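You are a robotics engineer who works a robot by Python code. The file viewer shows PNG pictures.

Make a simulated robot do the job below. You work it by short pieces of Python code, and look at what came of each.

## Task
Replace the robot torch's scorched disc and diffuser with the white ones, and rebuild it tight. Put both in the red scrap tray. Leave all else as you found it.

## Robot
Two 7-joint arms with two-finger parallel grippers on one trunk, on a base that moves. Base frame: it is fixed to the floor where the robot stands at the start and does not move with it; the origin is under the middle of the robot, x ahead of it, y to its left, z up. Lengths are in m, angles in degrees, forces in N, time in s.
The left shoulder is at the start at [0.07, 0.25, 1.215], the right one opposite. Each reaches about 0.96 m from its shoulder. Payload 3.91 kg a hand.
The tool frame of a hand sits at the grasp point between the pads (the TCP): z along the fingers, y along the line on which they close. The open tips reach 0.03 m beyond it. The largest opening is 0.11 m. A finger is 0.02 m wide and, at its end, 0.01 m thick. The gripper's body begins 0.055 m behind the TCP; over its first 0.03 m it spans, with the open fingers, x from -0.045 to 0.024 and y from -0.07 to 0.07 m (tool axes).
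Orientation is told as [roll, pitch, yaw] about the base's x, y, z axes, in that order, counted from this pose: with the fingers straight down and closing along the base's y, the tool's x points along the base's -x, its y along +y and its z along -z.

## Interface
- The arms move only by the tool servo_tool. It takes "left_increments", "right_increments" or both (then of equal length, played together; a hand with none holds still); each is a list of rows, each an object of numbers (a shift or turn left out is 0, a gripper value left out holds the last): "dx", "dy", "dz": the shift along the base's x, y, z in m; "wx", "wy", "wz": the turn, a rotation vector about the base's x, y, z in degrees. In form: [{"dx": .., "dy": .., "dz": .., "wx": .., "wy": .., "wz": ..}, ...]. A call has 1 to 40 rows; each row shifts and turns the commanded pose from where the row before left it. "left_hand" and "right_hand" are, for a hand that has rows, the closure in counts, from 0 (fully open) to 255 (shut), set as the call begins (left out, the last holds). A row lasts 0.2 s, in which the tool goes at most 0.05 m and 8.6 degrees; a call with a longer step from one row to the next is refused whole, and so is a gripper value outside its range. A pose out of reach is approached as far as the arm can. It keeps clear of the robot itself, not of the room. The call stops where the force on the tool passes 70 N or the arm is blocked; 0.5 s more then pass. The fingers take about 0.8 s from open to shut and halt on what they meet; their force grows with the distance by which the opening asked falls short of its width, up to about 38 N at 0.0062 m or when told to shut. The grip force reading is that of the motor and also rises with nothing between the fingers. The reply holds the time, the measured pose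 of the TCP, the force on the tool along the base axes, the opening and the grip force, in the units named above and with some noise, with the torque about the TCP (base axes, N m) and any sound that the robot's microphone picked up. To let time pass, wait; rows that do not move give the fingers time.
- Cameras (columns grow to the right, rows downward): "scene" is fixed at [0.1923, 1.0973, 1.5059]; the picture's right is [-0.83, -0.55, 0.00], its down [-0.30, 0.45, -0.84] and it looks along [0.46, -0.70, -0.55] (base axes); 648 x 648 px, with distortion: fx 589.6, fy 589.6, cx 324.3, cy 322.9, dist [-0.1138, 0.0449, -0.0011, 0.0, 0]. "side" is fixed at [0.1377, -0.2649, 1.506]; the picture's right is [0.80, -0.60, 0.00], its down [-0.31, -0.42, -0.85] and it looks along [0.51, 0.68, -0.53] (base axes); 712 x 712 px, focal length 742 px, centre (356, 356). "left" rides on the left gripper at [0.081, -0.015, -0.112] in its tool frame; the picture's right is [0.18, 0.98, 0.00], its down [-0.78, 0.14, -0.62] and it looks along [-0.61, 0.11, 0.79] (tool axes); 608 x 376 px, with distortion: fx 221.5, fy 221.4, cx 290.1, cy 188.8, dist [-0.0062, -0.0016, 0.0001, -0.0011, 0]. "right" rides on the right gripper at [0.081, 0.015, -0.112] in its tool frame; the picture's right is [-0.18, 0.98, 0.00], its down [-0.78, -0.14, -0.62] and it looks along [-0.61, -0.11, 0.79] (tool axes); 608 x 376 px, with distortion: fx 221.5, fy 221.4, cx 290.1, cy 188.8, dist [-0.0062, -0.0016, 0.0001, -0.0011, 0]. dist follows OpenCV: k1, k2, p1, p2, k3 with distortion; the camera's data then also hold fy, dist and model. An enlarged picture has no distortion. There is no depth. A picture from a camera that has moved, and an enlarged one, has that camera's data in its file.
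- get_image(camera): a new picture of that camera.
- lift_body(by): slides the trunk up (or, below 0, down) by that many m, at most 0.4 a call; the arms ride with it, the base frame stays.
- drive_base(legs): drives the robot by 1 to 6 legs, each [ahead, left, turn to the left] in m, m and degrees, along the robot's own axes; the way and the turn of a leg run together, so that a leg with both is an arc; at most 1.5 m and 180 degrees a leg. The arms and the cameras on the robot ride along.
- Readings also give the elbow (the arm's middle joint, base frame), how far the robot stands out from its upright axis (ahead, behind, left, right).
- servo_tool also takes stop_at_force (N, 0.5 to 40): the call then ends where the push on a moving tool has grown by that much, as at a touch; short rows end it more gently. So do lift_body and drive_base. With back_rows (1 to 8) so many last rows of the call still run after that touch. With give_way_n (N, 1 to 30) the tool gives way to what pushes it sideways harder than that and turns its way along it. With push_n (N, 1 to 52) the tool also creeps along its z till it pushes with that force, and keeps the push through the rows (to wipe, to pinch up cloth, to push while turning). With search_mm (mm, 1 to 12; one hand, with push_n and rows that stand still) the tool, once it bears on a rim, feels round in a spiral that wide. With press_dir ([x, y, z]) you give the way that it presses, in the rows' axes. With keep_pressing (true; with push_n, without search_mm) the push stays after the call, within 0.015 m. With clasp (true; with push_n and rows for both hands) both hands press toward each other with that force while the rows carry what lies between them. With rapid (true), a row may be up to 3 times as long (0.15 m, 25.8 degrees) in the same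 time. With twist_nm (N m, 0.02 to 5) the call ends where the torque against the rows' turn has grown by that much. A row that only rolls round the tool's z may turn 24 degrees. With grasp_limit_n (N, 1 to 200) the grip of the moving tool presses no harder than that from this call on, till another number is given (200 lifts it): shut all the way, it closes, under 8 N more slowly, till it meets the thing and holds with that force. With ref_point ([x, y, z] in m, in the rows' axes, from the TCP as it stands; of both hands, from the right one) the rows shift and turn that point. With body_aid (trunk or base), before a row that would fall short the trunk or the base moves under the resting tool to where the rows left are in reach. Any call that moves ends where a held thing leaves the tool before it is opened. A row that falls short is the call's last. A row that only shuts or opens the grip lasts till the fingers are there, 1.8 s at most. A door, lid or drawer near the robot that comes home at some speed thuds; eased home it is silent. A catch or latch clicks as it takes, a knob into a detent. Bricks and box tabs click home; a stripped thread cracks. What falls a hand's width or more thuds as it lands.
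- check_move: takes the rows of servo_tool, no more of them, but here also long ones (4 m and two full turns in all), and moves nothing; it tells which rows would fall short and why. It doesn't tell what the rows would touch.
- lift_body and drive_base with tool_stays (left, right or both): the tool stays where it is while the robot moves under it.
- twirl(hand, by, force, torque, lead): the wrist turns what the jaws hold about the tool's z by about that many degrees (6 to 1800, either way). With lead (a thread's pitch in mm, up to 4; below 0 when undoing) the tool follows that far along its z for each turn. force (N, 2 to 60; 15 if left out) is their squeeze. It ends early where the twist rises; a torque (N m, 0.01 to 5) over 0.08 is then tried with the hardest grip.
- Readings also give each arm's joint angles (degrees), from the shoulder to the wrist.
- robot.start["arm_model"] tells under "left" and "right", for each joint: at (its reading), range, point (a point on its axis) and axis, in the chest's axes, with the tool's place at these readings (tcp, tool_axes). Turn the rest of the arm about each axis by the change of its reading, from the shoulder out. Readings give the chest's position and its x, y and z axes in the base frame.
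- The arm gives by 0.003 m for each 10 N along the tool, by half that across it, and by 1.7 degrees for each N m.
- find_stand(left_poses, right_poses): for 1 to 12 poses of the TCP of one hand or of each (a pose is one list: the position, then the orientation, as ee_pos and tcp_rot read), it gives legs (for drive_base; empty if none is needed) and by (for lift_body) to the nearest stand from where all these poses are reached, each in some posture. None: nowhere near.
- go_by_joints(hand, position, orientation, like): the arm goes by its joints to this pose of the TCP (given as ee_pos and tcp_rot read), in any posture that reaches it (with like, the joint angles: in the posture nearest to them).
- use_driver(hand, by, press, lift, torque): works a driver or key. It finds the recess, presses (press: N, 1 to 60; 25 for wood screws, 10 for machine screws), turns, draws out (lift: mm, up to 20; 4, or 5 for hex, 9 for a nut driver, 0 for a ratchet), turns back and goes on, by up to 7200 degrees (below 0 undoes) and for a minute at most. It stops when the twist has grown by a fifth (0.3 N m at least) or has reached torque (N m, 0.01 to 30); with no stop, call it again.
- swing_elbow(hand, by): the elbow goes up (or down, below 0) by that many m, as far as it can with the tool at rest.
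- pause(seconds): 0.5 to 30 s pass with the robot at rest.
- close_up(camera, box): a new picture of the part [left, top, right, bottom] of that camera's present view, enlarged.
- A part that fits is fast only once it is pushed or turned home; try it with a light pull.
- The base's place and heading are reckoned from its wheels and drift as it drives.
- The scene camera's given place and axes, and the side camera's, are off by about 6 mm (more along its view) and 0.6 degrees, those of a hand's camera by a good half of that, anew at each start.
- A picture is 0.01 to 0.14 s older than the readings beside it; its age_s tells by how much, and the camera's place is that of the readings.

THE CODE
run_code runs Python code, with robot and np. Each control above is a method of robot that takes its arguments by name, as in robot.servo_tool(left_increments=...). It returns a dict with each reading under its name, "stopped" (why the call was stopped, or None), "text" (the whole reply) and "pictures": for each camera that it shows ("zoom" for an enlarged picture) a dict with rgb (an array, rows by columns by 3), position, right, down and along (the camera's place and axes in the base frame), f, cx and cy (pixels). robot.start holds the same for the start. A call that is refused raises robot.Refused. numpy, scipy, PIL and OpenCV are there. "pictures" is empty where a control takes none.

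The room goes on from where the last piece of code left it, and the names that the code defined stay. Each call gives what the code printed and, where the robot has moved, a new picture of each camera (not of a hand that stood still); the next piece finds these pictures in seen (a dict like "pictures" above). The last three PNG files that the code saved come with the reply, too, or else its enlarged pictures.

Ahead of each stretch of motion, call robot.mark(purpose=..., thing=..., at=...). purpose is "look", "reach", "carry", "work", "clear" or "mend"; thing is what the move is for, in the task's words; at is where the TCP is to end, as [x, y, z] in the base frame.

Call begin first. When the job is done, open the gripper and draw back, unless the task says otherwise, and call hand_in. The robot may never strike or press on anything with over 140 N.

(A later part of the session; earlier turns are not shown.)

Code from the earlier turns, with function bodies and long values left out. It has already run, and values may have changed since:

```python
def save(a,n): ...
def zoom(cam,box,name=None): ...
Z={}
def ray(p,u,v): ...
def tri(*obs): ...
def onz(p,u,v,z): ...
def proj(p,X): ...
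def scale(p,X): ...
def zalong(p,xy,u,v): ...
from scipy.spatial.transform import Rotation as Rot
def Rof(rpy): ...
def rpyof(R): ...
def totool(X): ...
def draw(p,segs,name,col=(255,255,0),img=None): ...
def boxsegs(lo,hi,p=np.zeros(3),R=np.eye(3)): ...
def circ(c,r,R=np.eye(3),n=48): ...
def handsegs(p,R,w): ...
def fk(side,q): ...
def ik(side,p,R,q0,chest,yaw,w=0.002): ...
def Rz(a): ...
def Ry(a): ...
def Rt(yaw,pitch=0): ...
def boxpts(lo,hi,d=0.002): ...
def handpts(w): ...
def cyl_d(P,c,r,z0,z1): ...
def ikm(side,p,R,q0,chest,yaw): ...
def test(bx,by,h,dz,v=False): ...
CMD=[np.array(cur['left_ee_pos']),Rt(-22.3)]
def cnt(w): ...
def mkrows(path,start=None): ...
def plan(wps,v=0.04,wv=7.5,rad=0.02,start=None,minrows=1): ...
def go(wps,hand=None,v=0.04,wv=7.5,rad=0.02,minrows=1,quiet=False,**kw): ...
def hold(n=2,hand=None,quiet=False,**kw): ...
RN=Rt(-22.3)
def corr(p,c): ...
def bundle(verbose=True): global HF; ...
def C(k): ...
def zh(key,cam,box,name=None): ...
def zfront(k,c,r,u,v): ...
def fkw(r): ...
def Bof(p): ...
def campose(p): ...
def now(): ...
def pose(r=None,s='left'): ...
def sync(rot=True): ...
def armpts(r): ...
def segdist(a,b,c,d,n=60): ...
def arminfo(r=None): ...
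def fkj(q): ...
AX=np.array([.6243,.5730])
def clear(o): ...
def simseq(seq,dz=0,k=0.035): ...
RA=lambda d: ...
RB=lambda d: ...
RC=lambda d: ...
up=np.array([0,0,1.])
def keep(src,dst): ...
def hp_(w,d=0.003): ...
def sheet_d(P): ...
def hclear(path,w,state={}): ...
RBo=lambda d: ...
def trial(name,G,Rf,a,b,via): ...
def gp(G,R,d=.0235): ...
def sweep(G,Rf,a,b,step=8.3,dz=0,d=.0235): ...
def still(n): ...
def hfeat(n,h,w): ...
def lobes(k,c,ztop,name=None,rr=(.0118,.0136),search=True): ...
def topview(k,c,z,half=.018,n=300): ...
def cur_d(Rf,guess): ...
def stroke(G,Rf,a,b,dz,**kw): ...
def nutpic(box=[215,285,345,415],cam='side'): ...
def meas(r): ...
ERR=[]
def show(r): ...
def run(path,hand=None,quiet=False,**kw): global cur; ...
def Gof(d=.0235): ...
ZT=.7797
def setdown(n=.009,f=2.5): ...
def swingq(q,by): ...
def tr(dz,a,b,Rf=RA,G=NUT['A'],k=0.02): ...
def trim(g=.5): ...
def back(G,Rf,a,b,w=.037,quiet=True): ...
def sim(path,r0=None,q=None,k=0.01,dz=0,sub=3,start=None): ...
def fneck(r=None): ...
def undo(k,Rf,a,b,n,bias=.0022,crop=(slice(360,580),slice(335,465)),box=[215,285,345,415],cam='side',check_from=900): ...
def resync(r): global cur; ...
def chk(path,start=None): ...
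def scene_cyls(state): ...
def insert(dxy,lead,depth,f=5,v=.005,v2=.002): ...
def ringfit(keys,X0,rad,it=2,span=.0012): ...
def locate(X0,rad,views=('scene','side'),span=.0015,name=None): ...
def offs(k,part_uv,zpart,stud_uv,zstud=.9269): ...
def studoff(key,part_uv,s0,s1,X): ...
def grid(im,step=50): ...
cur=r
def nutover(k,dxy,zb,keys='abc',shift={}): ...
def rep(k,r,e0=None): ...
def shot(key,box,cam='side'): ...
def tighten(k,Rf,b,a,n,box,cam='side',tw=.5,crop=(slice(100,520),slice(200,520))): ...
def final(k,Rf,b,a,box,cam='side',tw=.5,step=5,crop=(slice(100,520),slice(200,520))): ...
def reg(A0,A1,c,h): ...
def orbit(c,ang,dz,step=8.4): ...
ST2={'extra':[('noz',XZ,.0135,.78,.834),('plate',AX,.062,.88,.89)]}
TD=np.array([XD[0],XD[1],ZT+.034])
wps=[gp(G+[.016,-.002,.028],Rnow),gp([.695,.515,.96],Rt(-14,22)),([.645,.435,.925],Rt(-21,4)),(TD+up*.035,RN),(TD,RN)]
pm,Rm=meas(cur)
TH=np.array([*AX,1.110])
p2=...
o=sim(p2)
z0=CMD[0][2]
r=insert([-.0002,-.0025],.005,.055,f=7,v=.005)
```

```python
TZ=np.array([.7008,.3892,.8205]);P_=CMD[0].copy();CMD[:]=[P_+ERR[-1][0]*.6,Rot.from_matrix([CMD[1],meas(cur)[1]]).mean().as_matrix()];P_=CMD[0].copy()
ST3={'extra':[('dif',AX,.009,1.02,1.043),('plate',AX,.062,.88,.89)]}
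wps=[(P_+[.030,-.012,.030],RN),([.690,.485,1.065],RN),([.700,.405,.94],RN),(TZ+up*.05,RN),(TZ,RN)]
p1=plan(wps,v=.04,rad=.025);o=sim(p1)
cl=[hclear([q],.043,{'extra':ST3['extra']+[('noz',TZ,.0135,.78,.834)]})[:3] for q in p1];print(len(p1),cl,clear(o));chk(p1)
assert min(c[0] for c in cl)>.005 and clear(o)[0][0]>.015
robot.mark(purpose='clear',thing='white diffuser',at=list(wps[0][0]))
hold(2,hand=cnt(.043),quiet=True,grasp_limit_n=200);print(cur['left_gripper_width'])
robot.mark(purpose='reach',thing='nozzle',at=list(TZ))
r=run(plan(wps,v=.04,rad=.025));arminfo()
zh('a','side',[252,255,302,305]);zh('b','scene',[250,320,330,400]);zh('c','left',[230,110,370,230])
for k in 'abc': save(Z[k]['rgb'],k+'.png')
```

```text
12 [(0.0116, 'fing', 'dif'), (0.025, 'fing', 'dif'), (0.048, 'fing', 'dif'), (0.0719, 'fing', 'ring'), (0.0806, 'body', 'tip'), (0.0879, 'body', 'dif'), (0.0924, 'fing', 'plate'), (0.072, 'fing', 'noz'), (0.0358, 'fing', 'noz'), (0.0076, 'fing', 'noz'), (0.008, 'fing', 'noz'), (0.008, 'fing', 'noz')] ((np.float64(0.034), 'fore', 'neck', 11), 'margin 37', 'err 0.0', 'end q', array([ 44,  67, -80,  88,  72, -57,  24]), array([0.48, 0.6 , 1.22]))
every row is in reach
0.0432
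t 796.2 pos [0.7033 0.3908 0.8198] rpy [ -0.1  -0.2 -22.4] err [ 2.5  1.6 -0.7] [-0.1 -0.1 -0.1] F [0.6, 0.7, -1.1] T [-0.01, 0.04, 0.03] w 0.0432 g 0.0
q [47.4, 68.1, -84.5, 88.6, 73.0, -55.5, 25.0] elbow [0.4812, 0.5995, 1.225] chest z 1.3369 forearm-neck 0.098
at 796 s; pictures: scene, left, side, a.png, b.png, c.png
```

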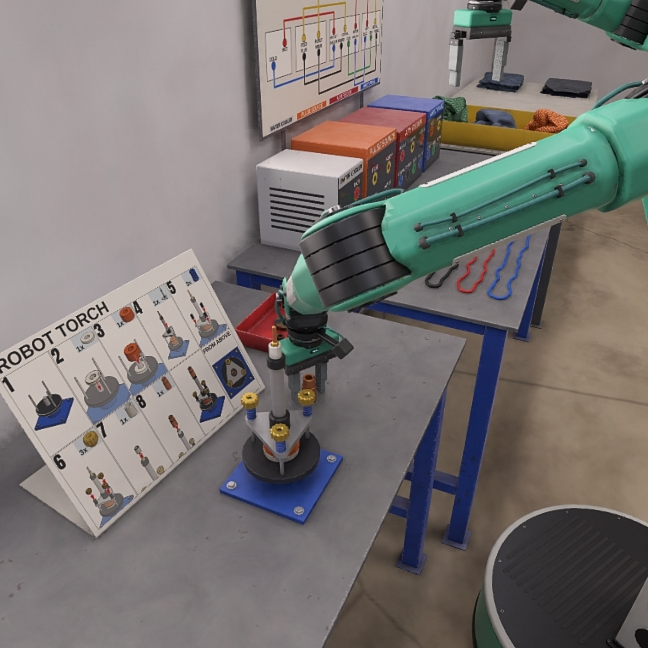

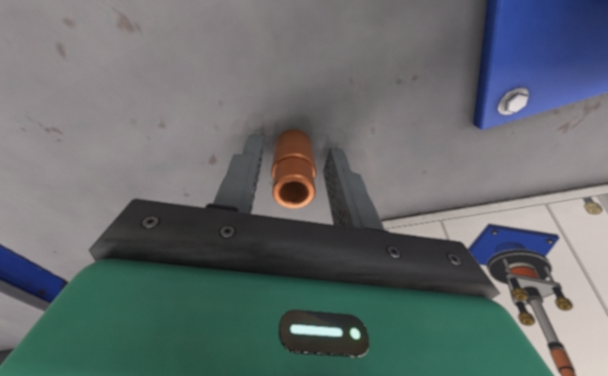

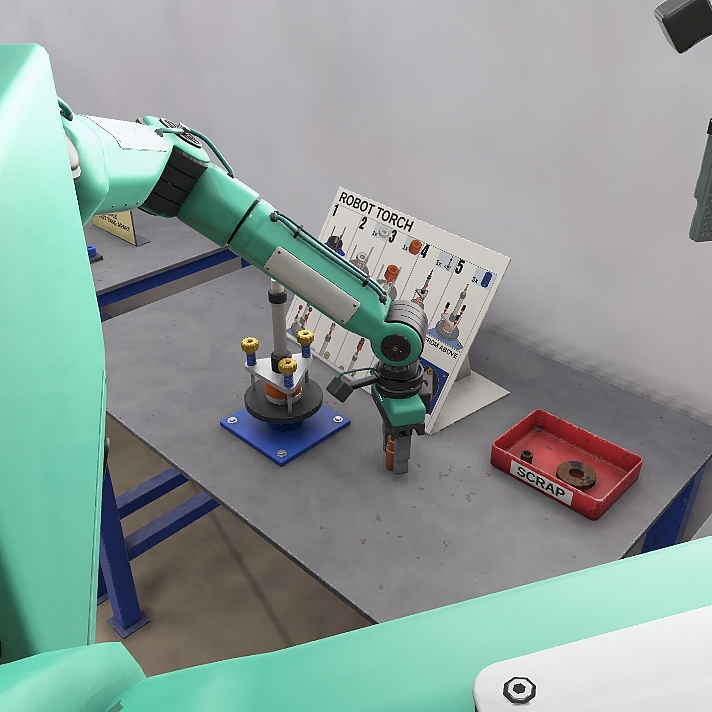

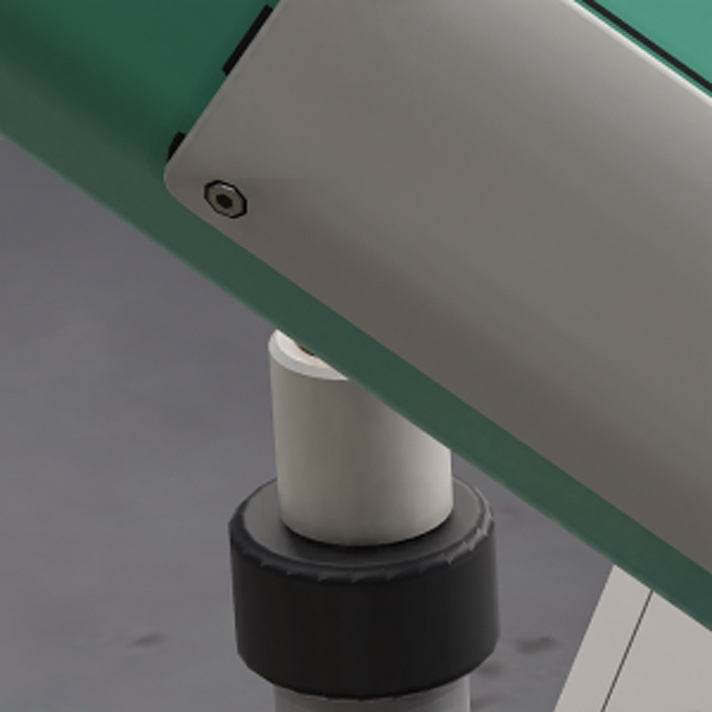

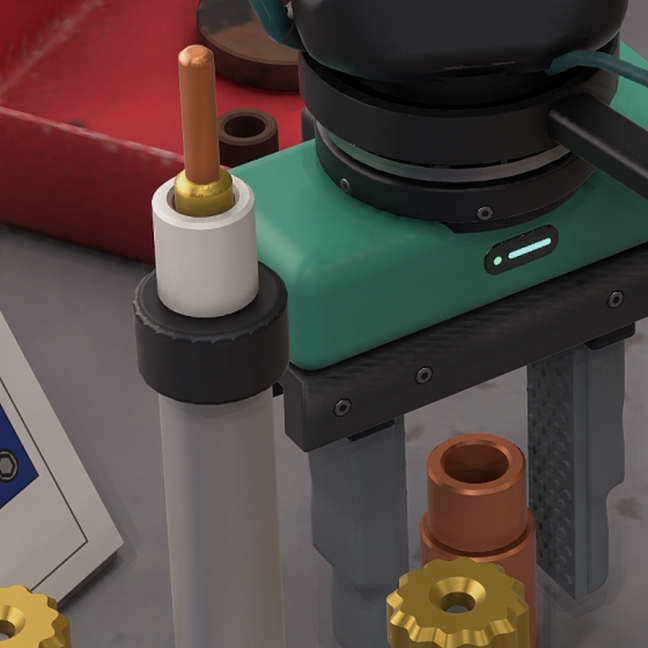

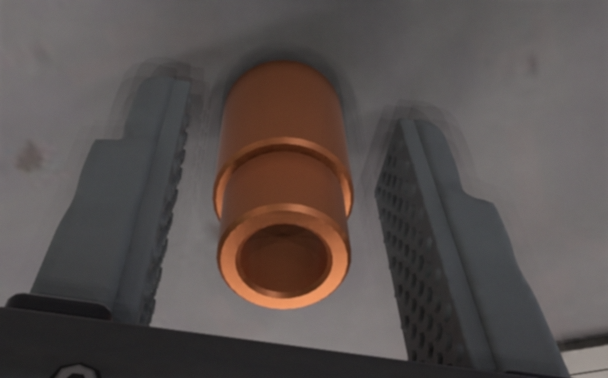

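```python
trim(.8)
r=run([(TZ,RN)]*4,hand=255)
if r['left_finger_force']<30: r=hold(2)
assert r['left_finger_force']>30 and .024<r['left_gripper_width']<.028
zgrip=meas(r)[0][2]
TH=np.array([*AX,1.117])
robot.mark(purpose='carry',thing='nozzle',at=[*AX,1.062])
p2=plan([(TZ+up*.12+[0,.005,0],RN),([.672,.46,1.10],RN),([.636,.545,1.138],RN),(TH+up*.011,RN),(TH,RN)],v=.04,rad=.025)
o=sim(p2);print(len(p2),hclear(p2,.026,ST3),clear(o),[(float(np.round(np.hypot(*(p[:2]-AX)),3)),float(round(p[2]-.0405,3))) for p,_ in p2[-7:]]);chk(p2)
r=run(p2);arminfo()
zh('a','side',[246,222,306,282]);zh('b','scene',[243,290,303,350]);zh('c','left',[244,112,344,212])
for k in 'abc': save(grid(Z[k]['rgb']),k+'.png')
```

```text
t 797.1 pos [0.7003 0.388  0.8198] rpy [ -0.2  -0.1 -22.3] err [-0.5 -1.2 -0.7] [-0.2 -0.   0. ] F [-0.5, 0.4, 1.2] T [0.01, -0.04, 0.02] w 0.0264 g 38.4
13 (0.018, 'fing', 'tip', 12.0) ((np.float64(0.04), 'fore', 'neck', 0), 'margin 33', 'err 0.1', 'end q', array([ 59, 109, -72, 109,  95, -75,   2]), array([0.29, 0.7 , 1.4 ])) [(0.144, 1.013), (0.127, 1.047), (0.1, 1.069), (0.065, 1.083), (0.029, 1.095), (0.003, 1.088), (0.0, 1.076)]
every row is in reach
t 800.3 pos [0.6231 0.5727 1.1183] rpy [ -0.1  -0.1 -22.3] err [-1.2 -0.3  1.3] [-0.2 -0.  -0. ] F [0.0, 0.1, -1.3] T [-0.03, 0.0, 0.02] w 0.0264 g 38.1
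q [64.7, 108.9, -76.4, 110.5, 93.9, -77.3, 2.1] elbow [0.2778, 0.7053, 1.391] chest z 1.3387 forearm-neck 0.24
at 800 s; pictures: scene, left, side, a.png, b.png, c.png
```

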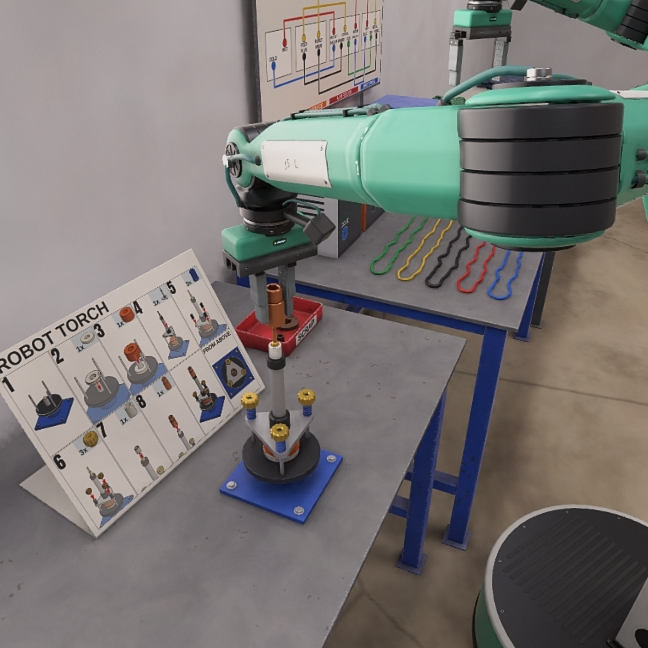

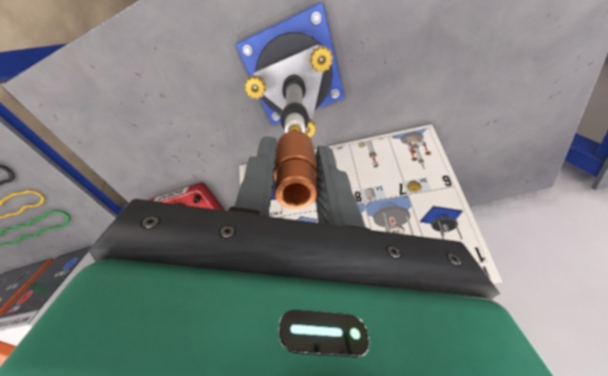

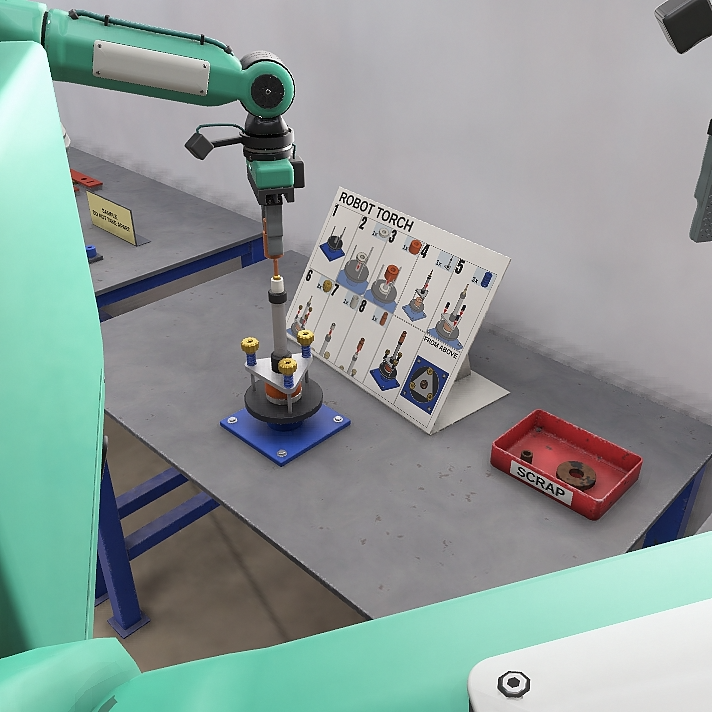

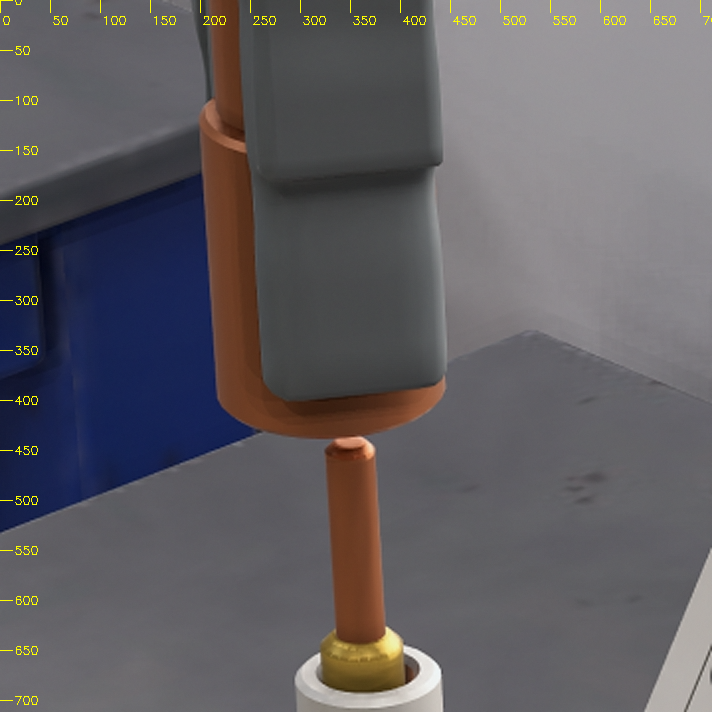

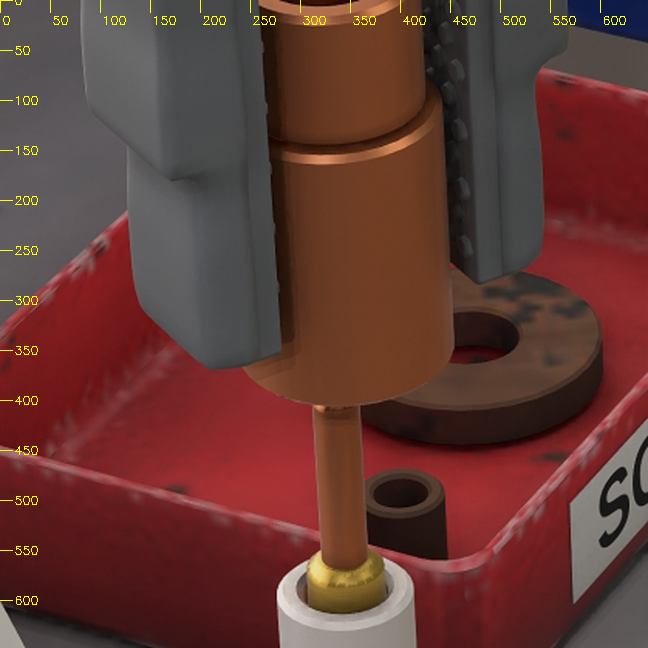

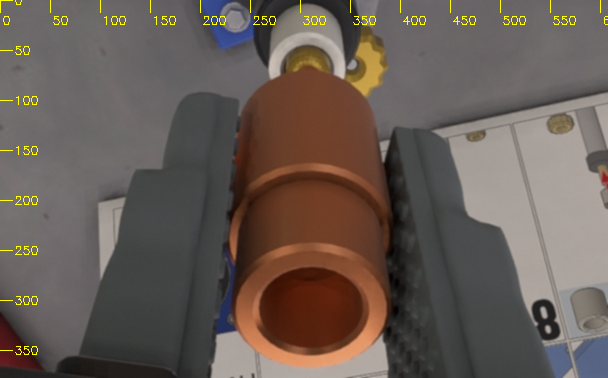

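```python
z0=CMD[0][2]
r=insert([.0019,-.0001],.006,.056,f=7,v=.005)
print(z0-CMD[0][2],meas(r)[0][2]-(zgrip-ZT))
zh('a','side',[246,250,306,310]);zh('b','scene',[243,318,303,378]);zh('c','left',[244,112,344,212])
for k in 'abc': save(grid(Z[k]['rgb']),k+'.png')
```

```text
t 803.9 pos [0.6249 0.5723 1.0625] rpy [ -0.1  -0.1 -22.3] err [-1.3 -0.6  0. ] [-0.1 -0.1  0. ] F [0.7, 1.0, -1.8] T [0.04, -0.02, 0.0] w 0.0264 g 37.6
    ['heard: snap', "stopped in row 16 (left hand): the force on the tool changed by as much as was asked; the commanded pose now lies on the row's line, as far along as the tool got"]
0.05449999999999999 1.0223726645235405
at 804 s; pictures: scene, left, side, a.png, b.png, c.png
```

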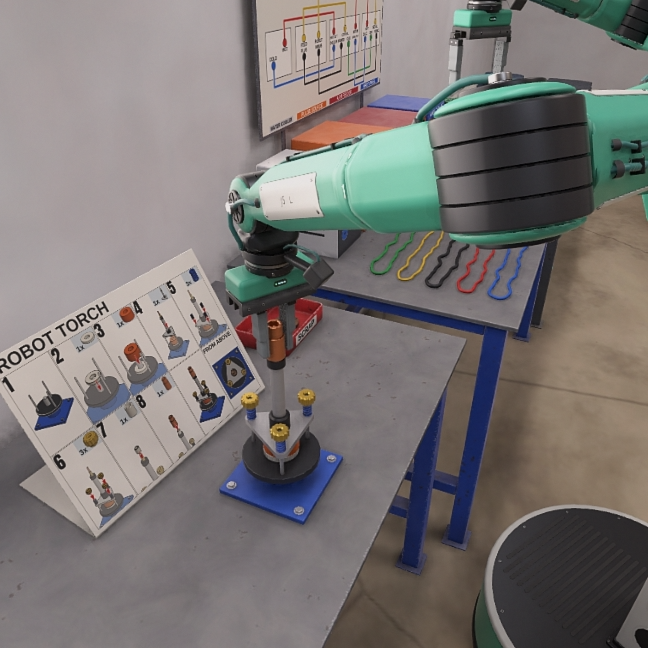

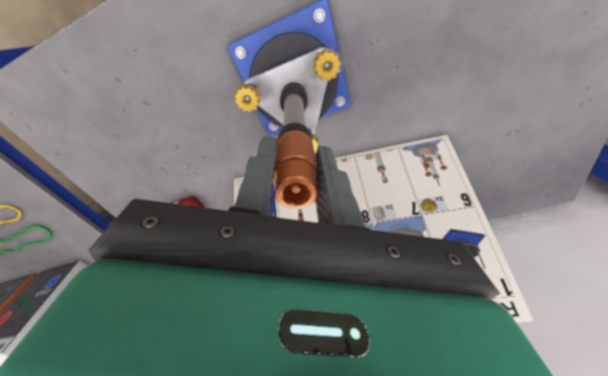

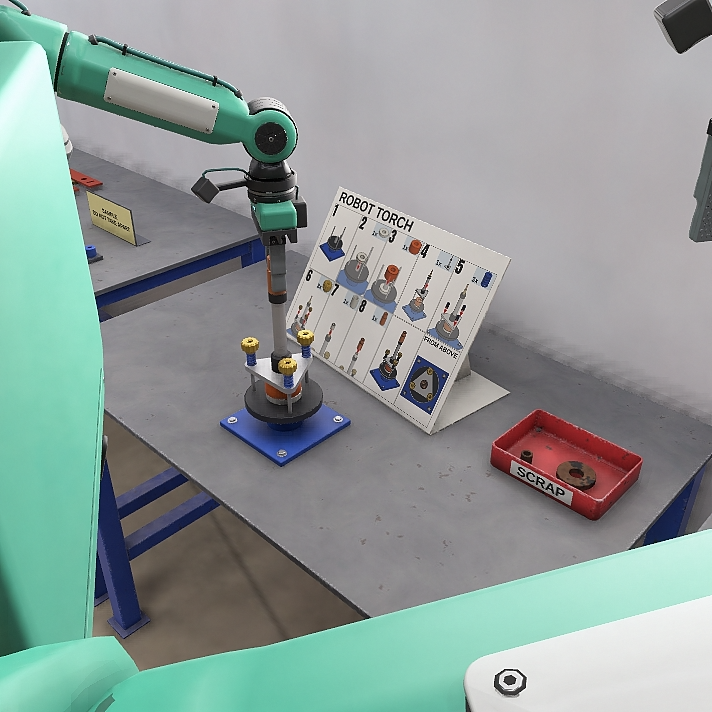

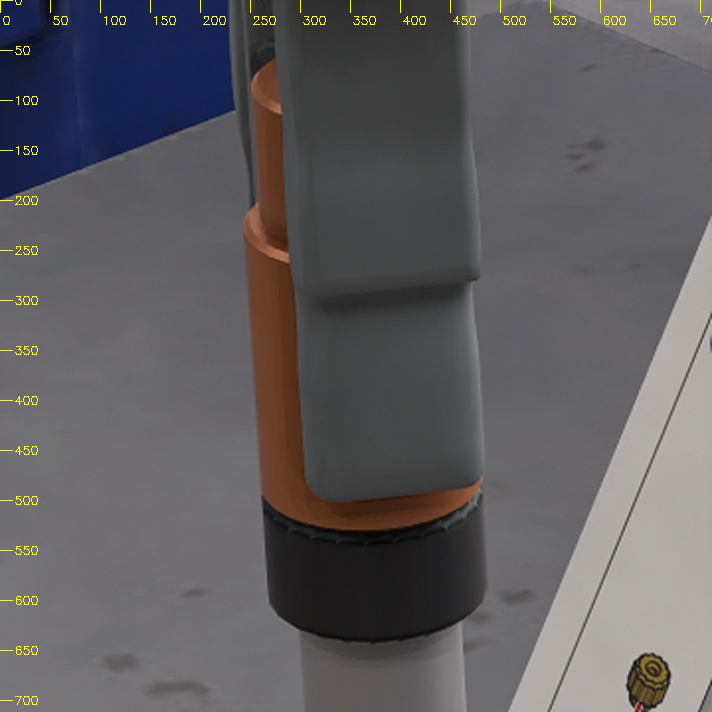

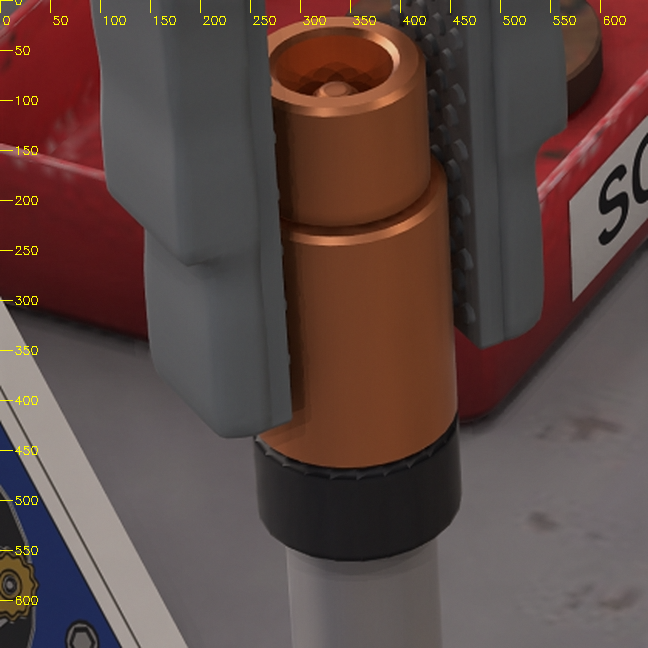

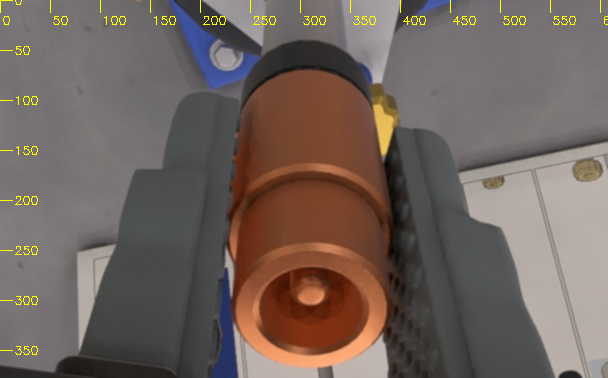

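```python
robot.mark(purpose='work',thing='nozzle',at=list(CMD[0]))
P_,R_=CMD[0].copy(),CMD[1].copy()
r=run([(P_-up*z,R_) for z in (.0015,.003,.0045,.0045,.0045)]);print(r.get('left_mean force'))
r=run([(P_+up*z,R_) for z in (-.002,0,.0010,.0010,.0010,.0010)]);print(r.get('left_mean force'),meas(r)[0][2]-(zgrip-ZT))
zh('a2','side',[246,250,306,310]);zh('b2','scene',[243,318,303,378])
save(np.hstack([Z['a']['rgb'],Z['a2']['rgb']]),'a.png');save(np.hstack([Z['b']['rgb'],Z['b2']['rgb']]),'b.png')
```

```text
t 805.0 pos [0.6249 0.5723 1.0625] rpy [ -0.1  -0.2 -22.3] err [-1.3 -0.6  4.5] [-0.1 -0.1  0. ] F [-0.2, 2.6, 10.0] T [0.03, 0.04, 0.0] w 0.0264 g 37.6
[0.04, 2.44, 9.9]
t 806.3 pos [0.6249 0.5723 1.0625] rpy [ -0.1  -0.1 -22.3] err [-1.3 -0.6 -1. ] [-0.1 -0.1  0. ] F [1.4, 1.5, -1.8] T [0.03, -0.06, 0.0] w 0.0264 g 37.9
[0.11, 1.81, -1.71] 1.022379413853864
at 806 s; pictures: scene, side, a.png, b.png
```

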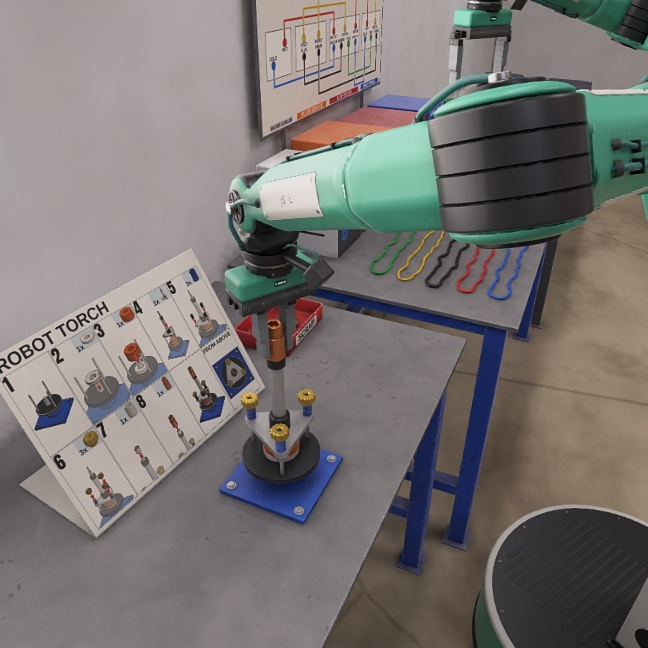

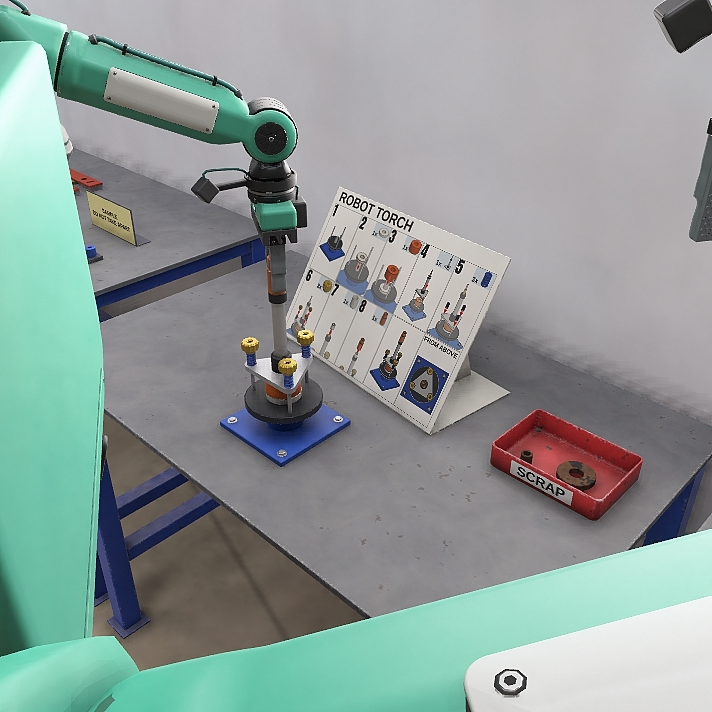

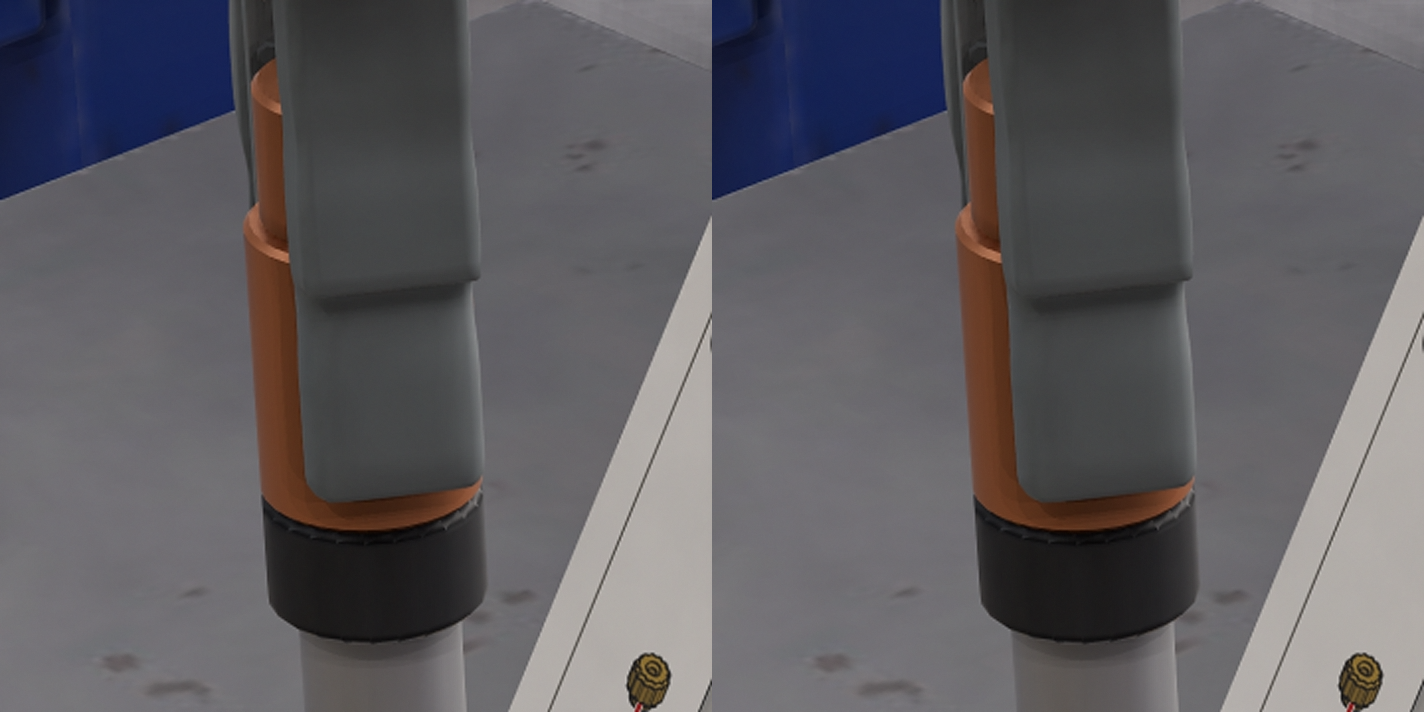

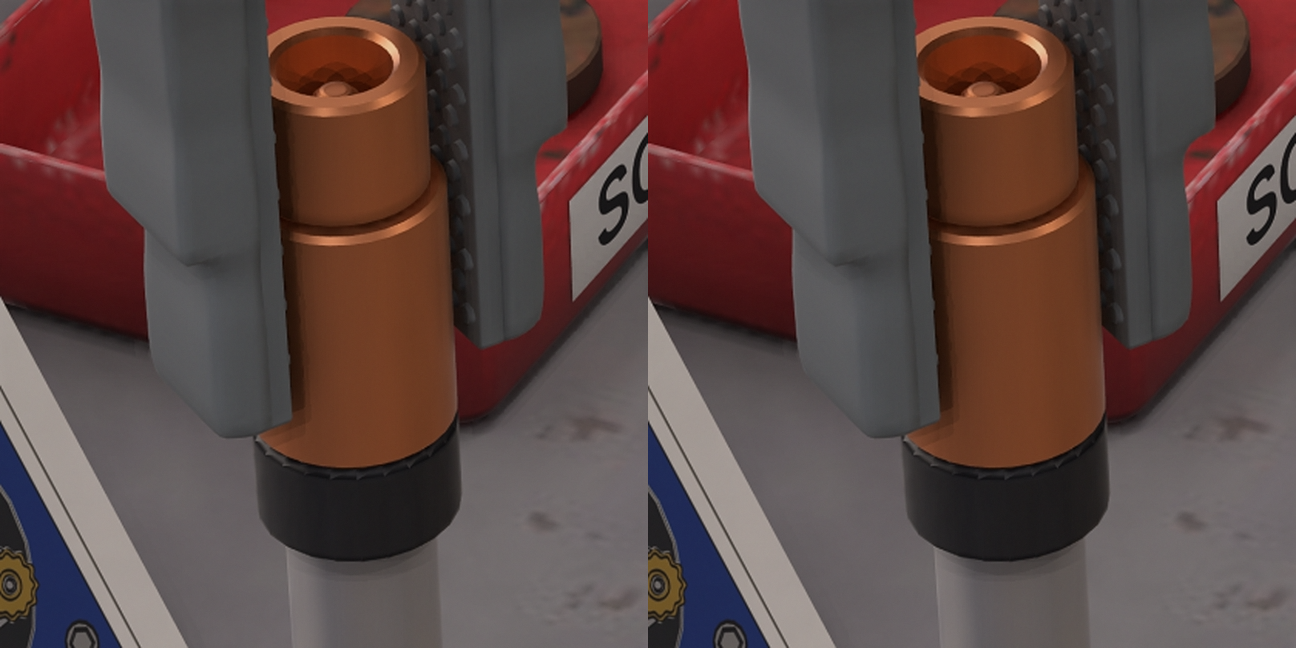

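```python
r=run([(P_+up*z,R_) for z in (.0021,.0021,.0021,.0021)]);print(r.get('left_mean force'),meas(r)[0][2]-(zgrip-ZT))
zh('b2','scene',[243,318,303,378]);save(np.hstack([Z['b']['rgb'],Z['b2']['rgb']]),'b.png')
```

```text
t 807.2 pos [0.6249 0.5723 1.0625] rpy [ -0.1  -0.1 -22.3] err [-1.3 -0.6 -2.1] [-0.1 -0.1  0. ] F [1.3, 1.2, -3.9] T [-0.01, -0.06, -0.01] w 0.0264 g 37.9
[0.35, 1.43, -4.63] 1.022377551763491
at 807 s; pictures: scene, side, b.png
```

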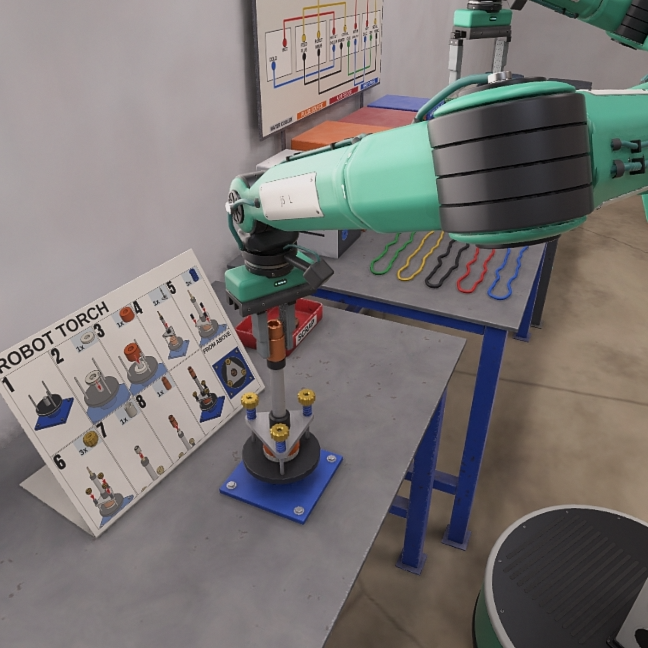

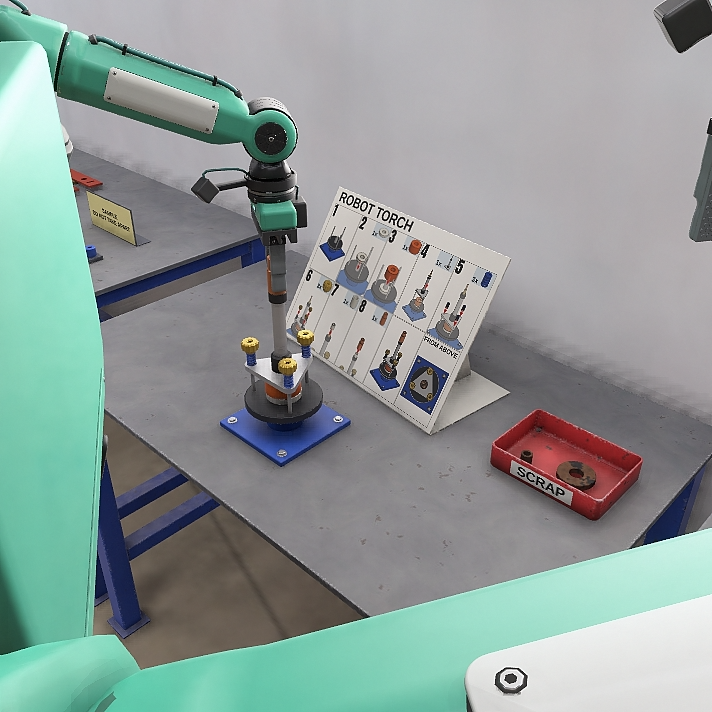

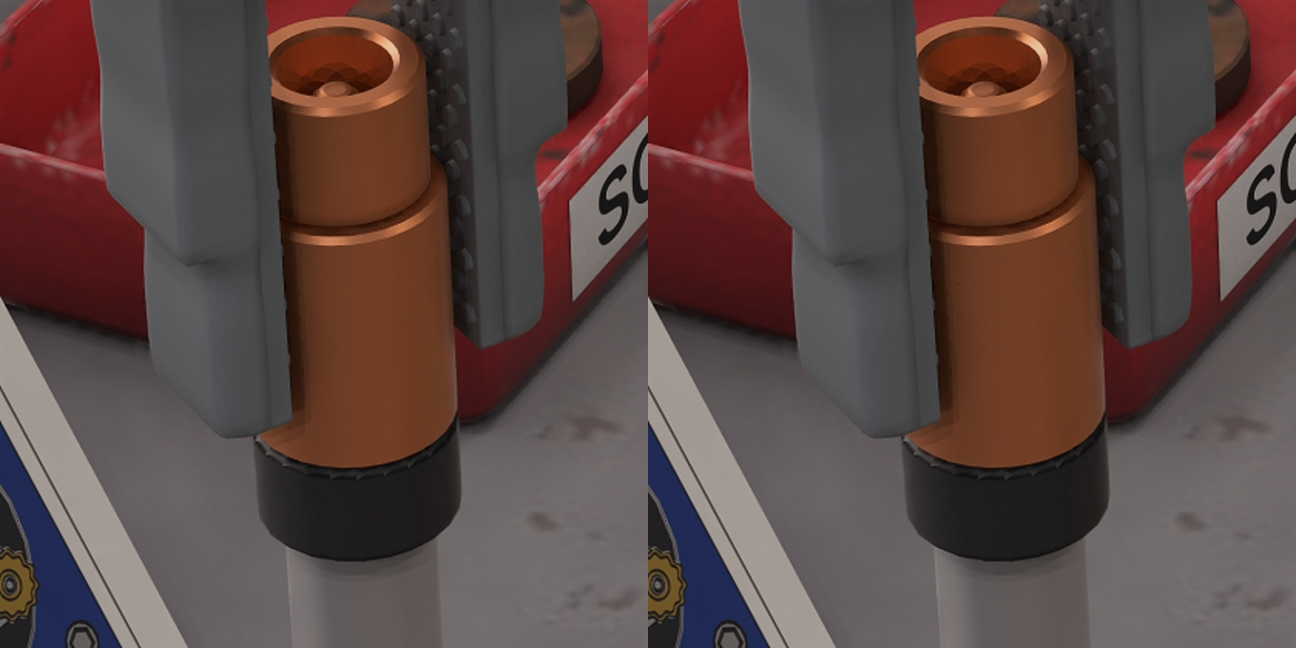

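```python
wps=[(P_+[-.005,.002,.065],RN),([.52,.56,1.19],RN)]
p1=plan(wps,v=.04,rad=.03,start=(P_,R_));o=sim(p1);print(hclear(p1,.06,{'extra':[('noz',AX,.0135,1.02,1.077)]}),clear(o));chk([(P_,R_)]+p1)
robot.mark(purpose='clear',thing='nozzle',at=list(wps[-1][0]))
r=run([(P_,R_)]*3+p1,hand=0);arminfo()
zh('a','side',[225,325,345,445]);zh('b','scene',[225,380,335,490]);zh('c','side',[220,245,340,365]);zh('d','scene',[225,310,335,420]);zh('e','side',[480,385,650,535])
print('nozzle side',reg(Z['s_top']['rgb'],Z['c']['rgb'],(330,90),(55,50)),'scene',)
for n_,c_ in dict(A=(147,100),B=(372,222),C=(477,50)).items(): print(n_,reg(Z['s_low']['rgb'],Z['a']['rgb'],c_,(24,15)))
save(np.vstack([np.hstack([Z['s_top']['rgb'],Z['c']['rgb']]),np.hstack([Z['s_low']['rgb'],Z['a']['rgb']])]),'a.png')
save(np.vstack([np.hstack([Z['c_top']['rgb'],Z['d']['rgb']]),np.hstack([Z['c_low']['rgb'],Z['b']['rgb']])]),'b.png')
save(Z['e']['rgb'],'c.png')
```

```text
(0.0159, 'fing', 'noz', 0.0) ((np.float64(0.139), 'fore', 'neck', 0), 'margin 18', 'err 0.0', 'end q', array([ 65, 125, -70, 126, 101, -81,   3]), array([0.18, 0.7 , 1.43]))
every row is in reach
t 810.1 pos [0.5176 0.5582 1.1899] rpy [ -0.1  -0.1 -22.3] err [-2.4 -1.8 -0.1] [-0.2 -0.1  0. ] F [0.3, 0.2, 0.0] T [-0.03, 0.0, -0.02] w 0.1096 g 0.0
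q [66.7, 125.1, -70.8, 126.5, 100.5, -81.9, 2.9] elbow [0.1765, 0.6939, 1.4287] chest z 1.3378 forearm-neck 0.329
nozzle side (array([-1.5  ,  0.875]), 0.99) scene
A (array([0.  , 0.25]), 0.97)
B (array([0.   , 0.125]), 0.98)
C (array([0.   , 0.125]), 0.99)
at 810 s; pictures: scene, left, side, a.png, b.png, c.png
```

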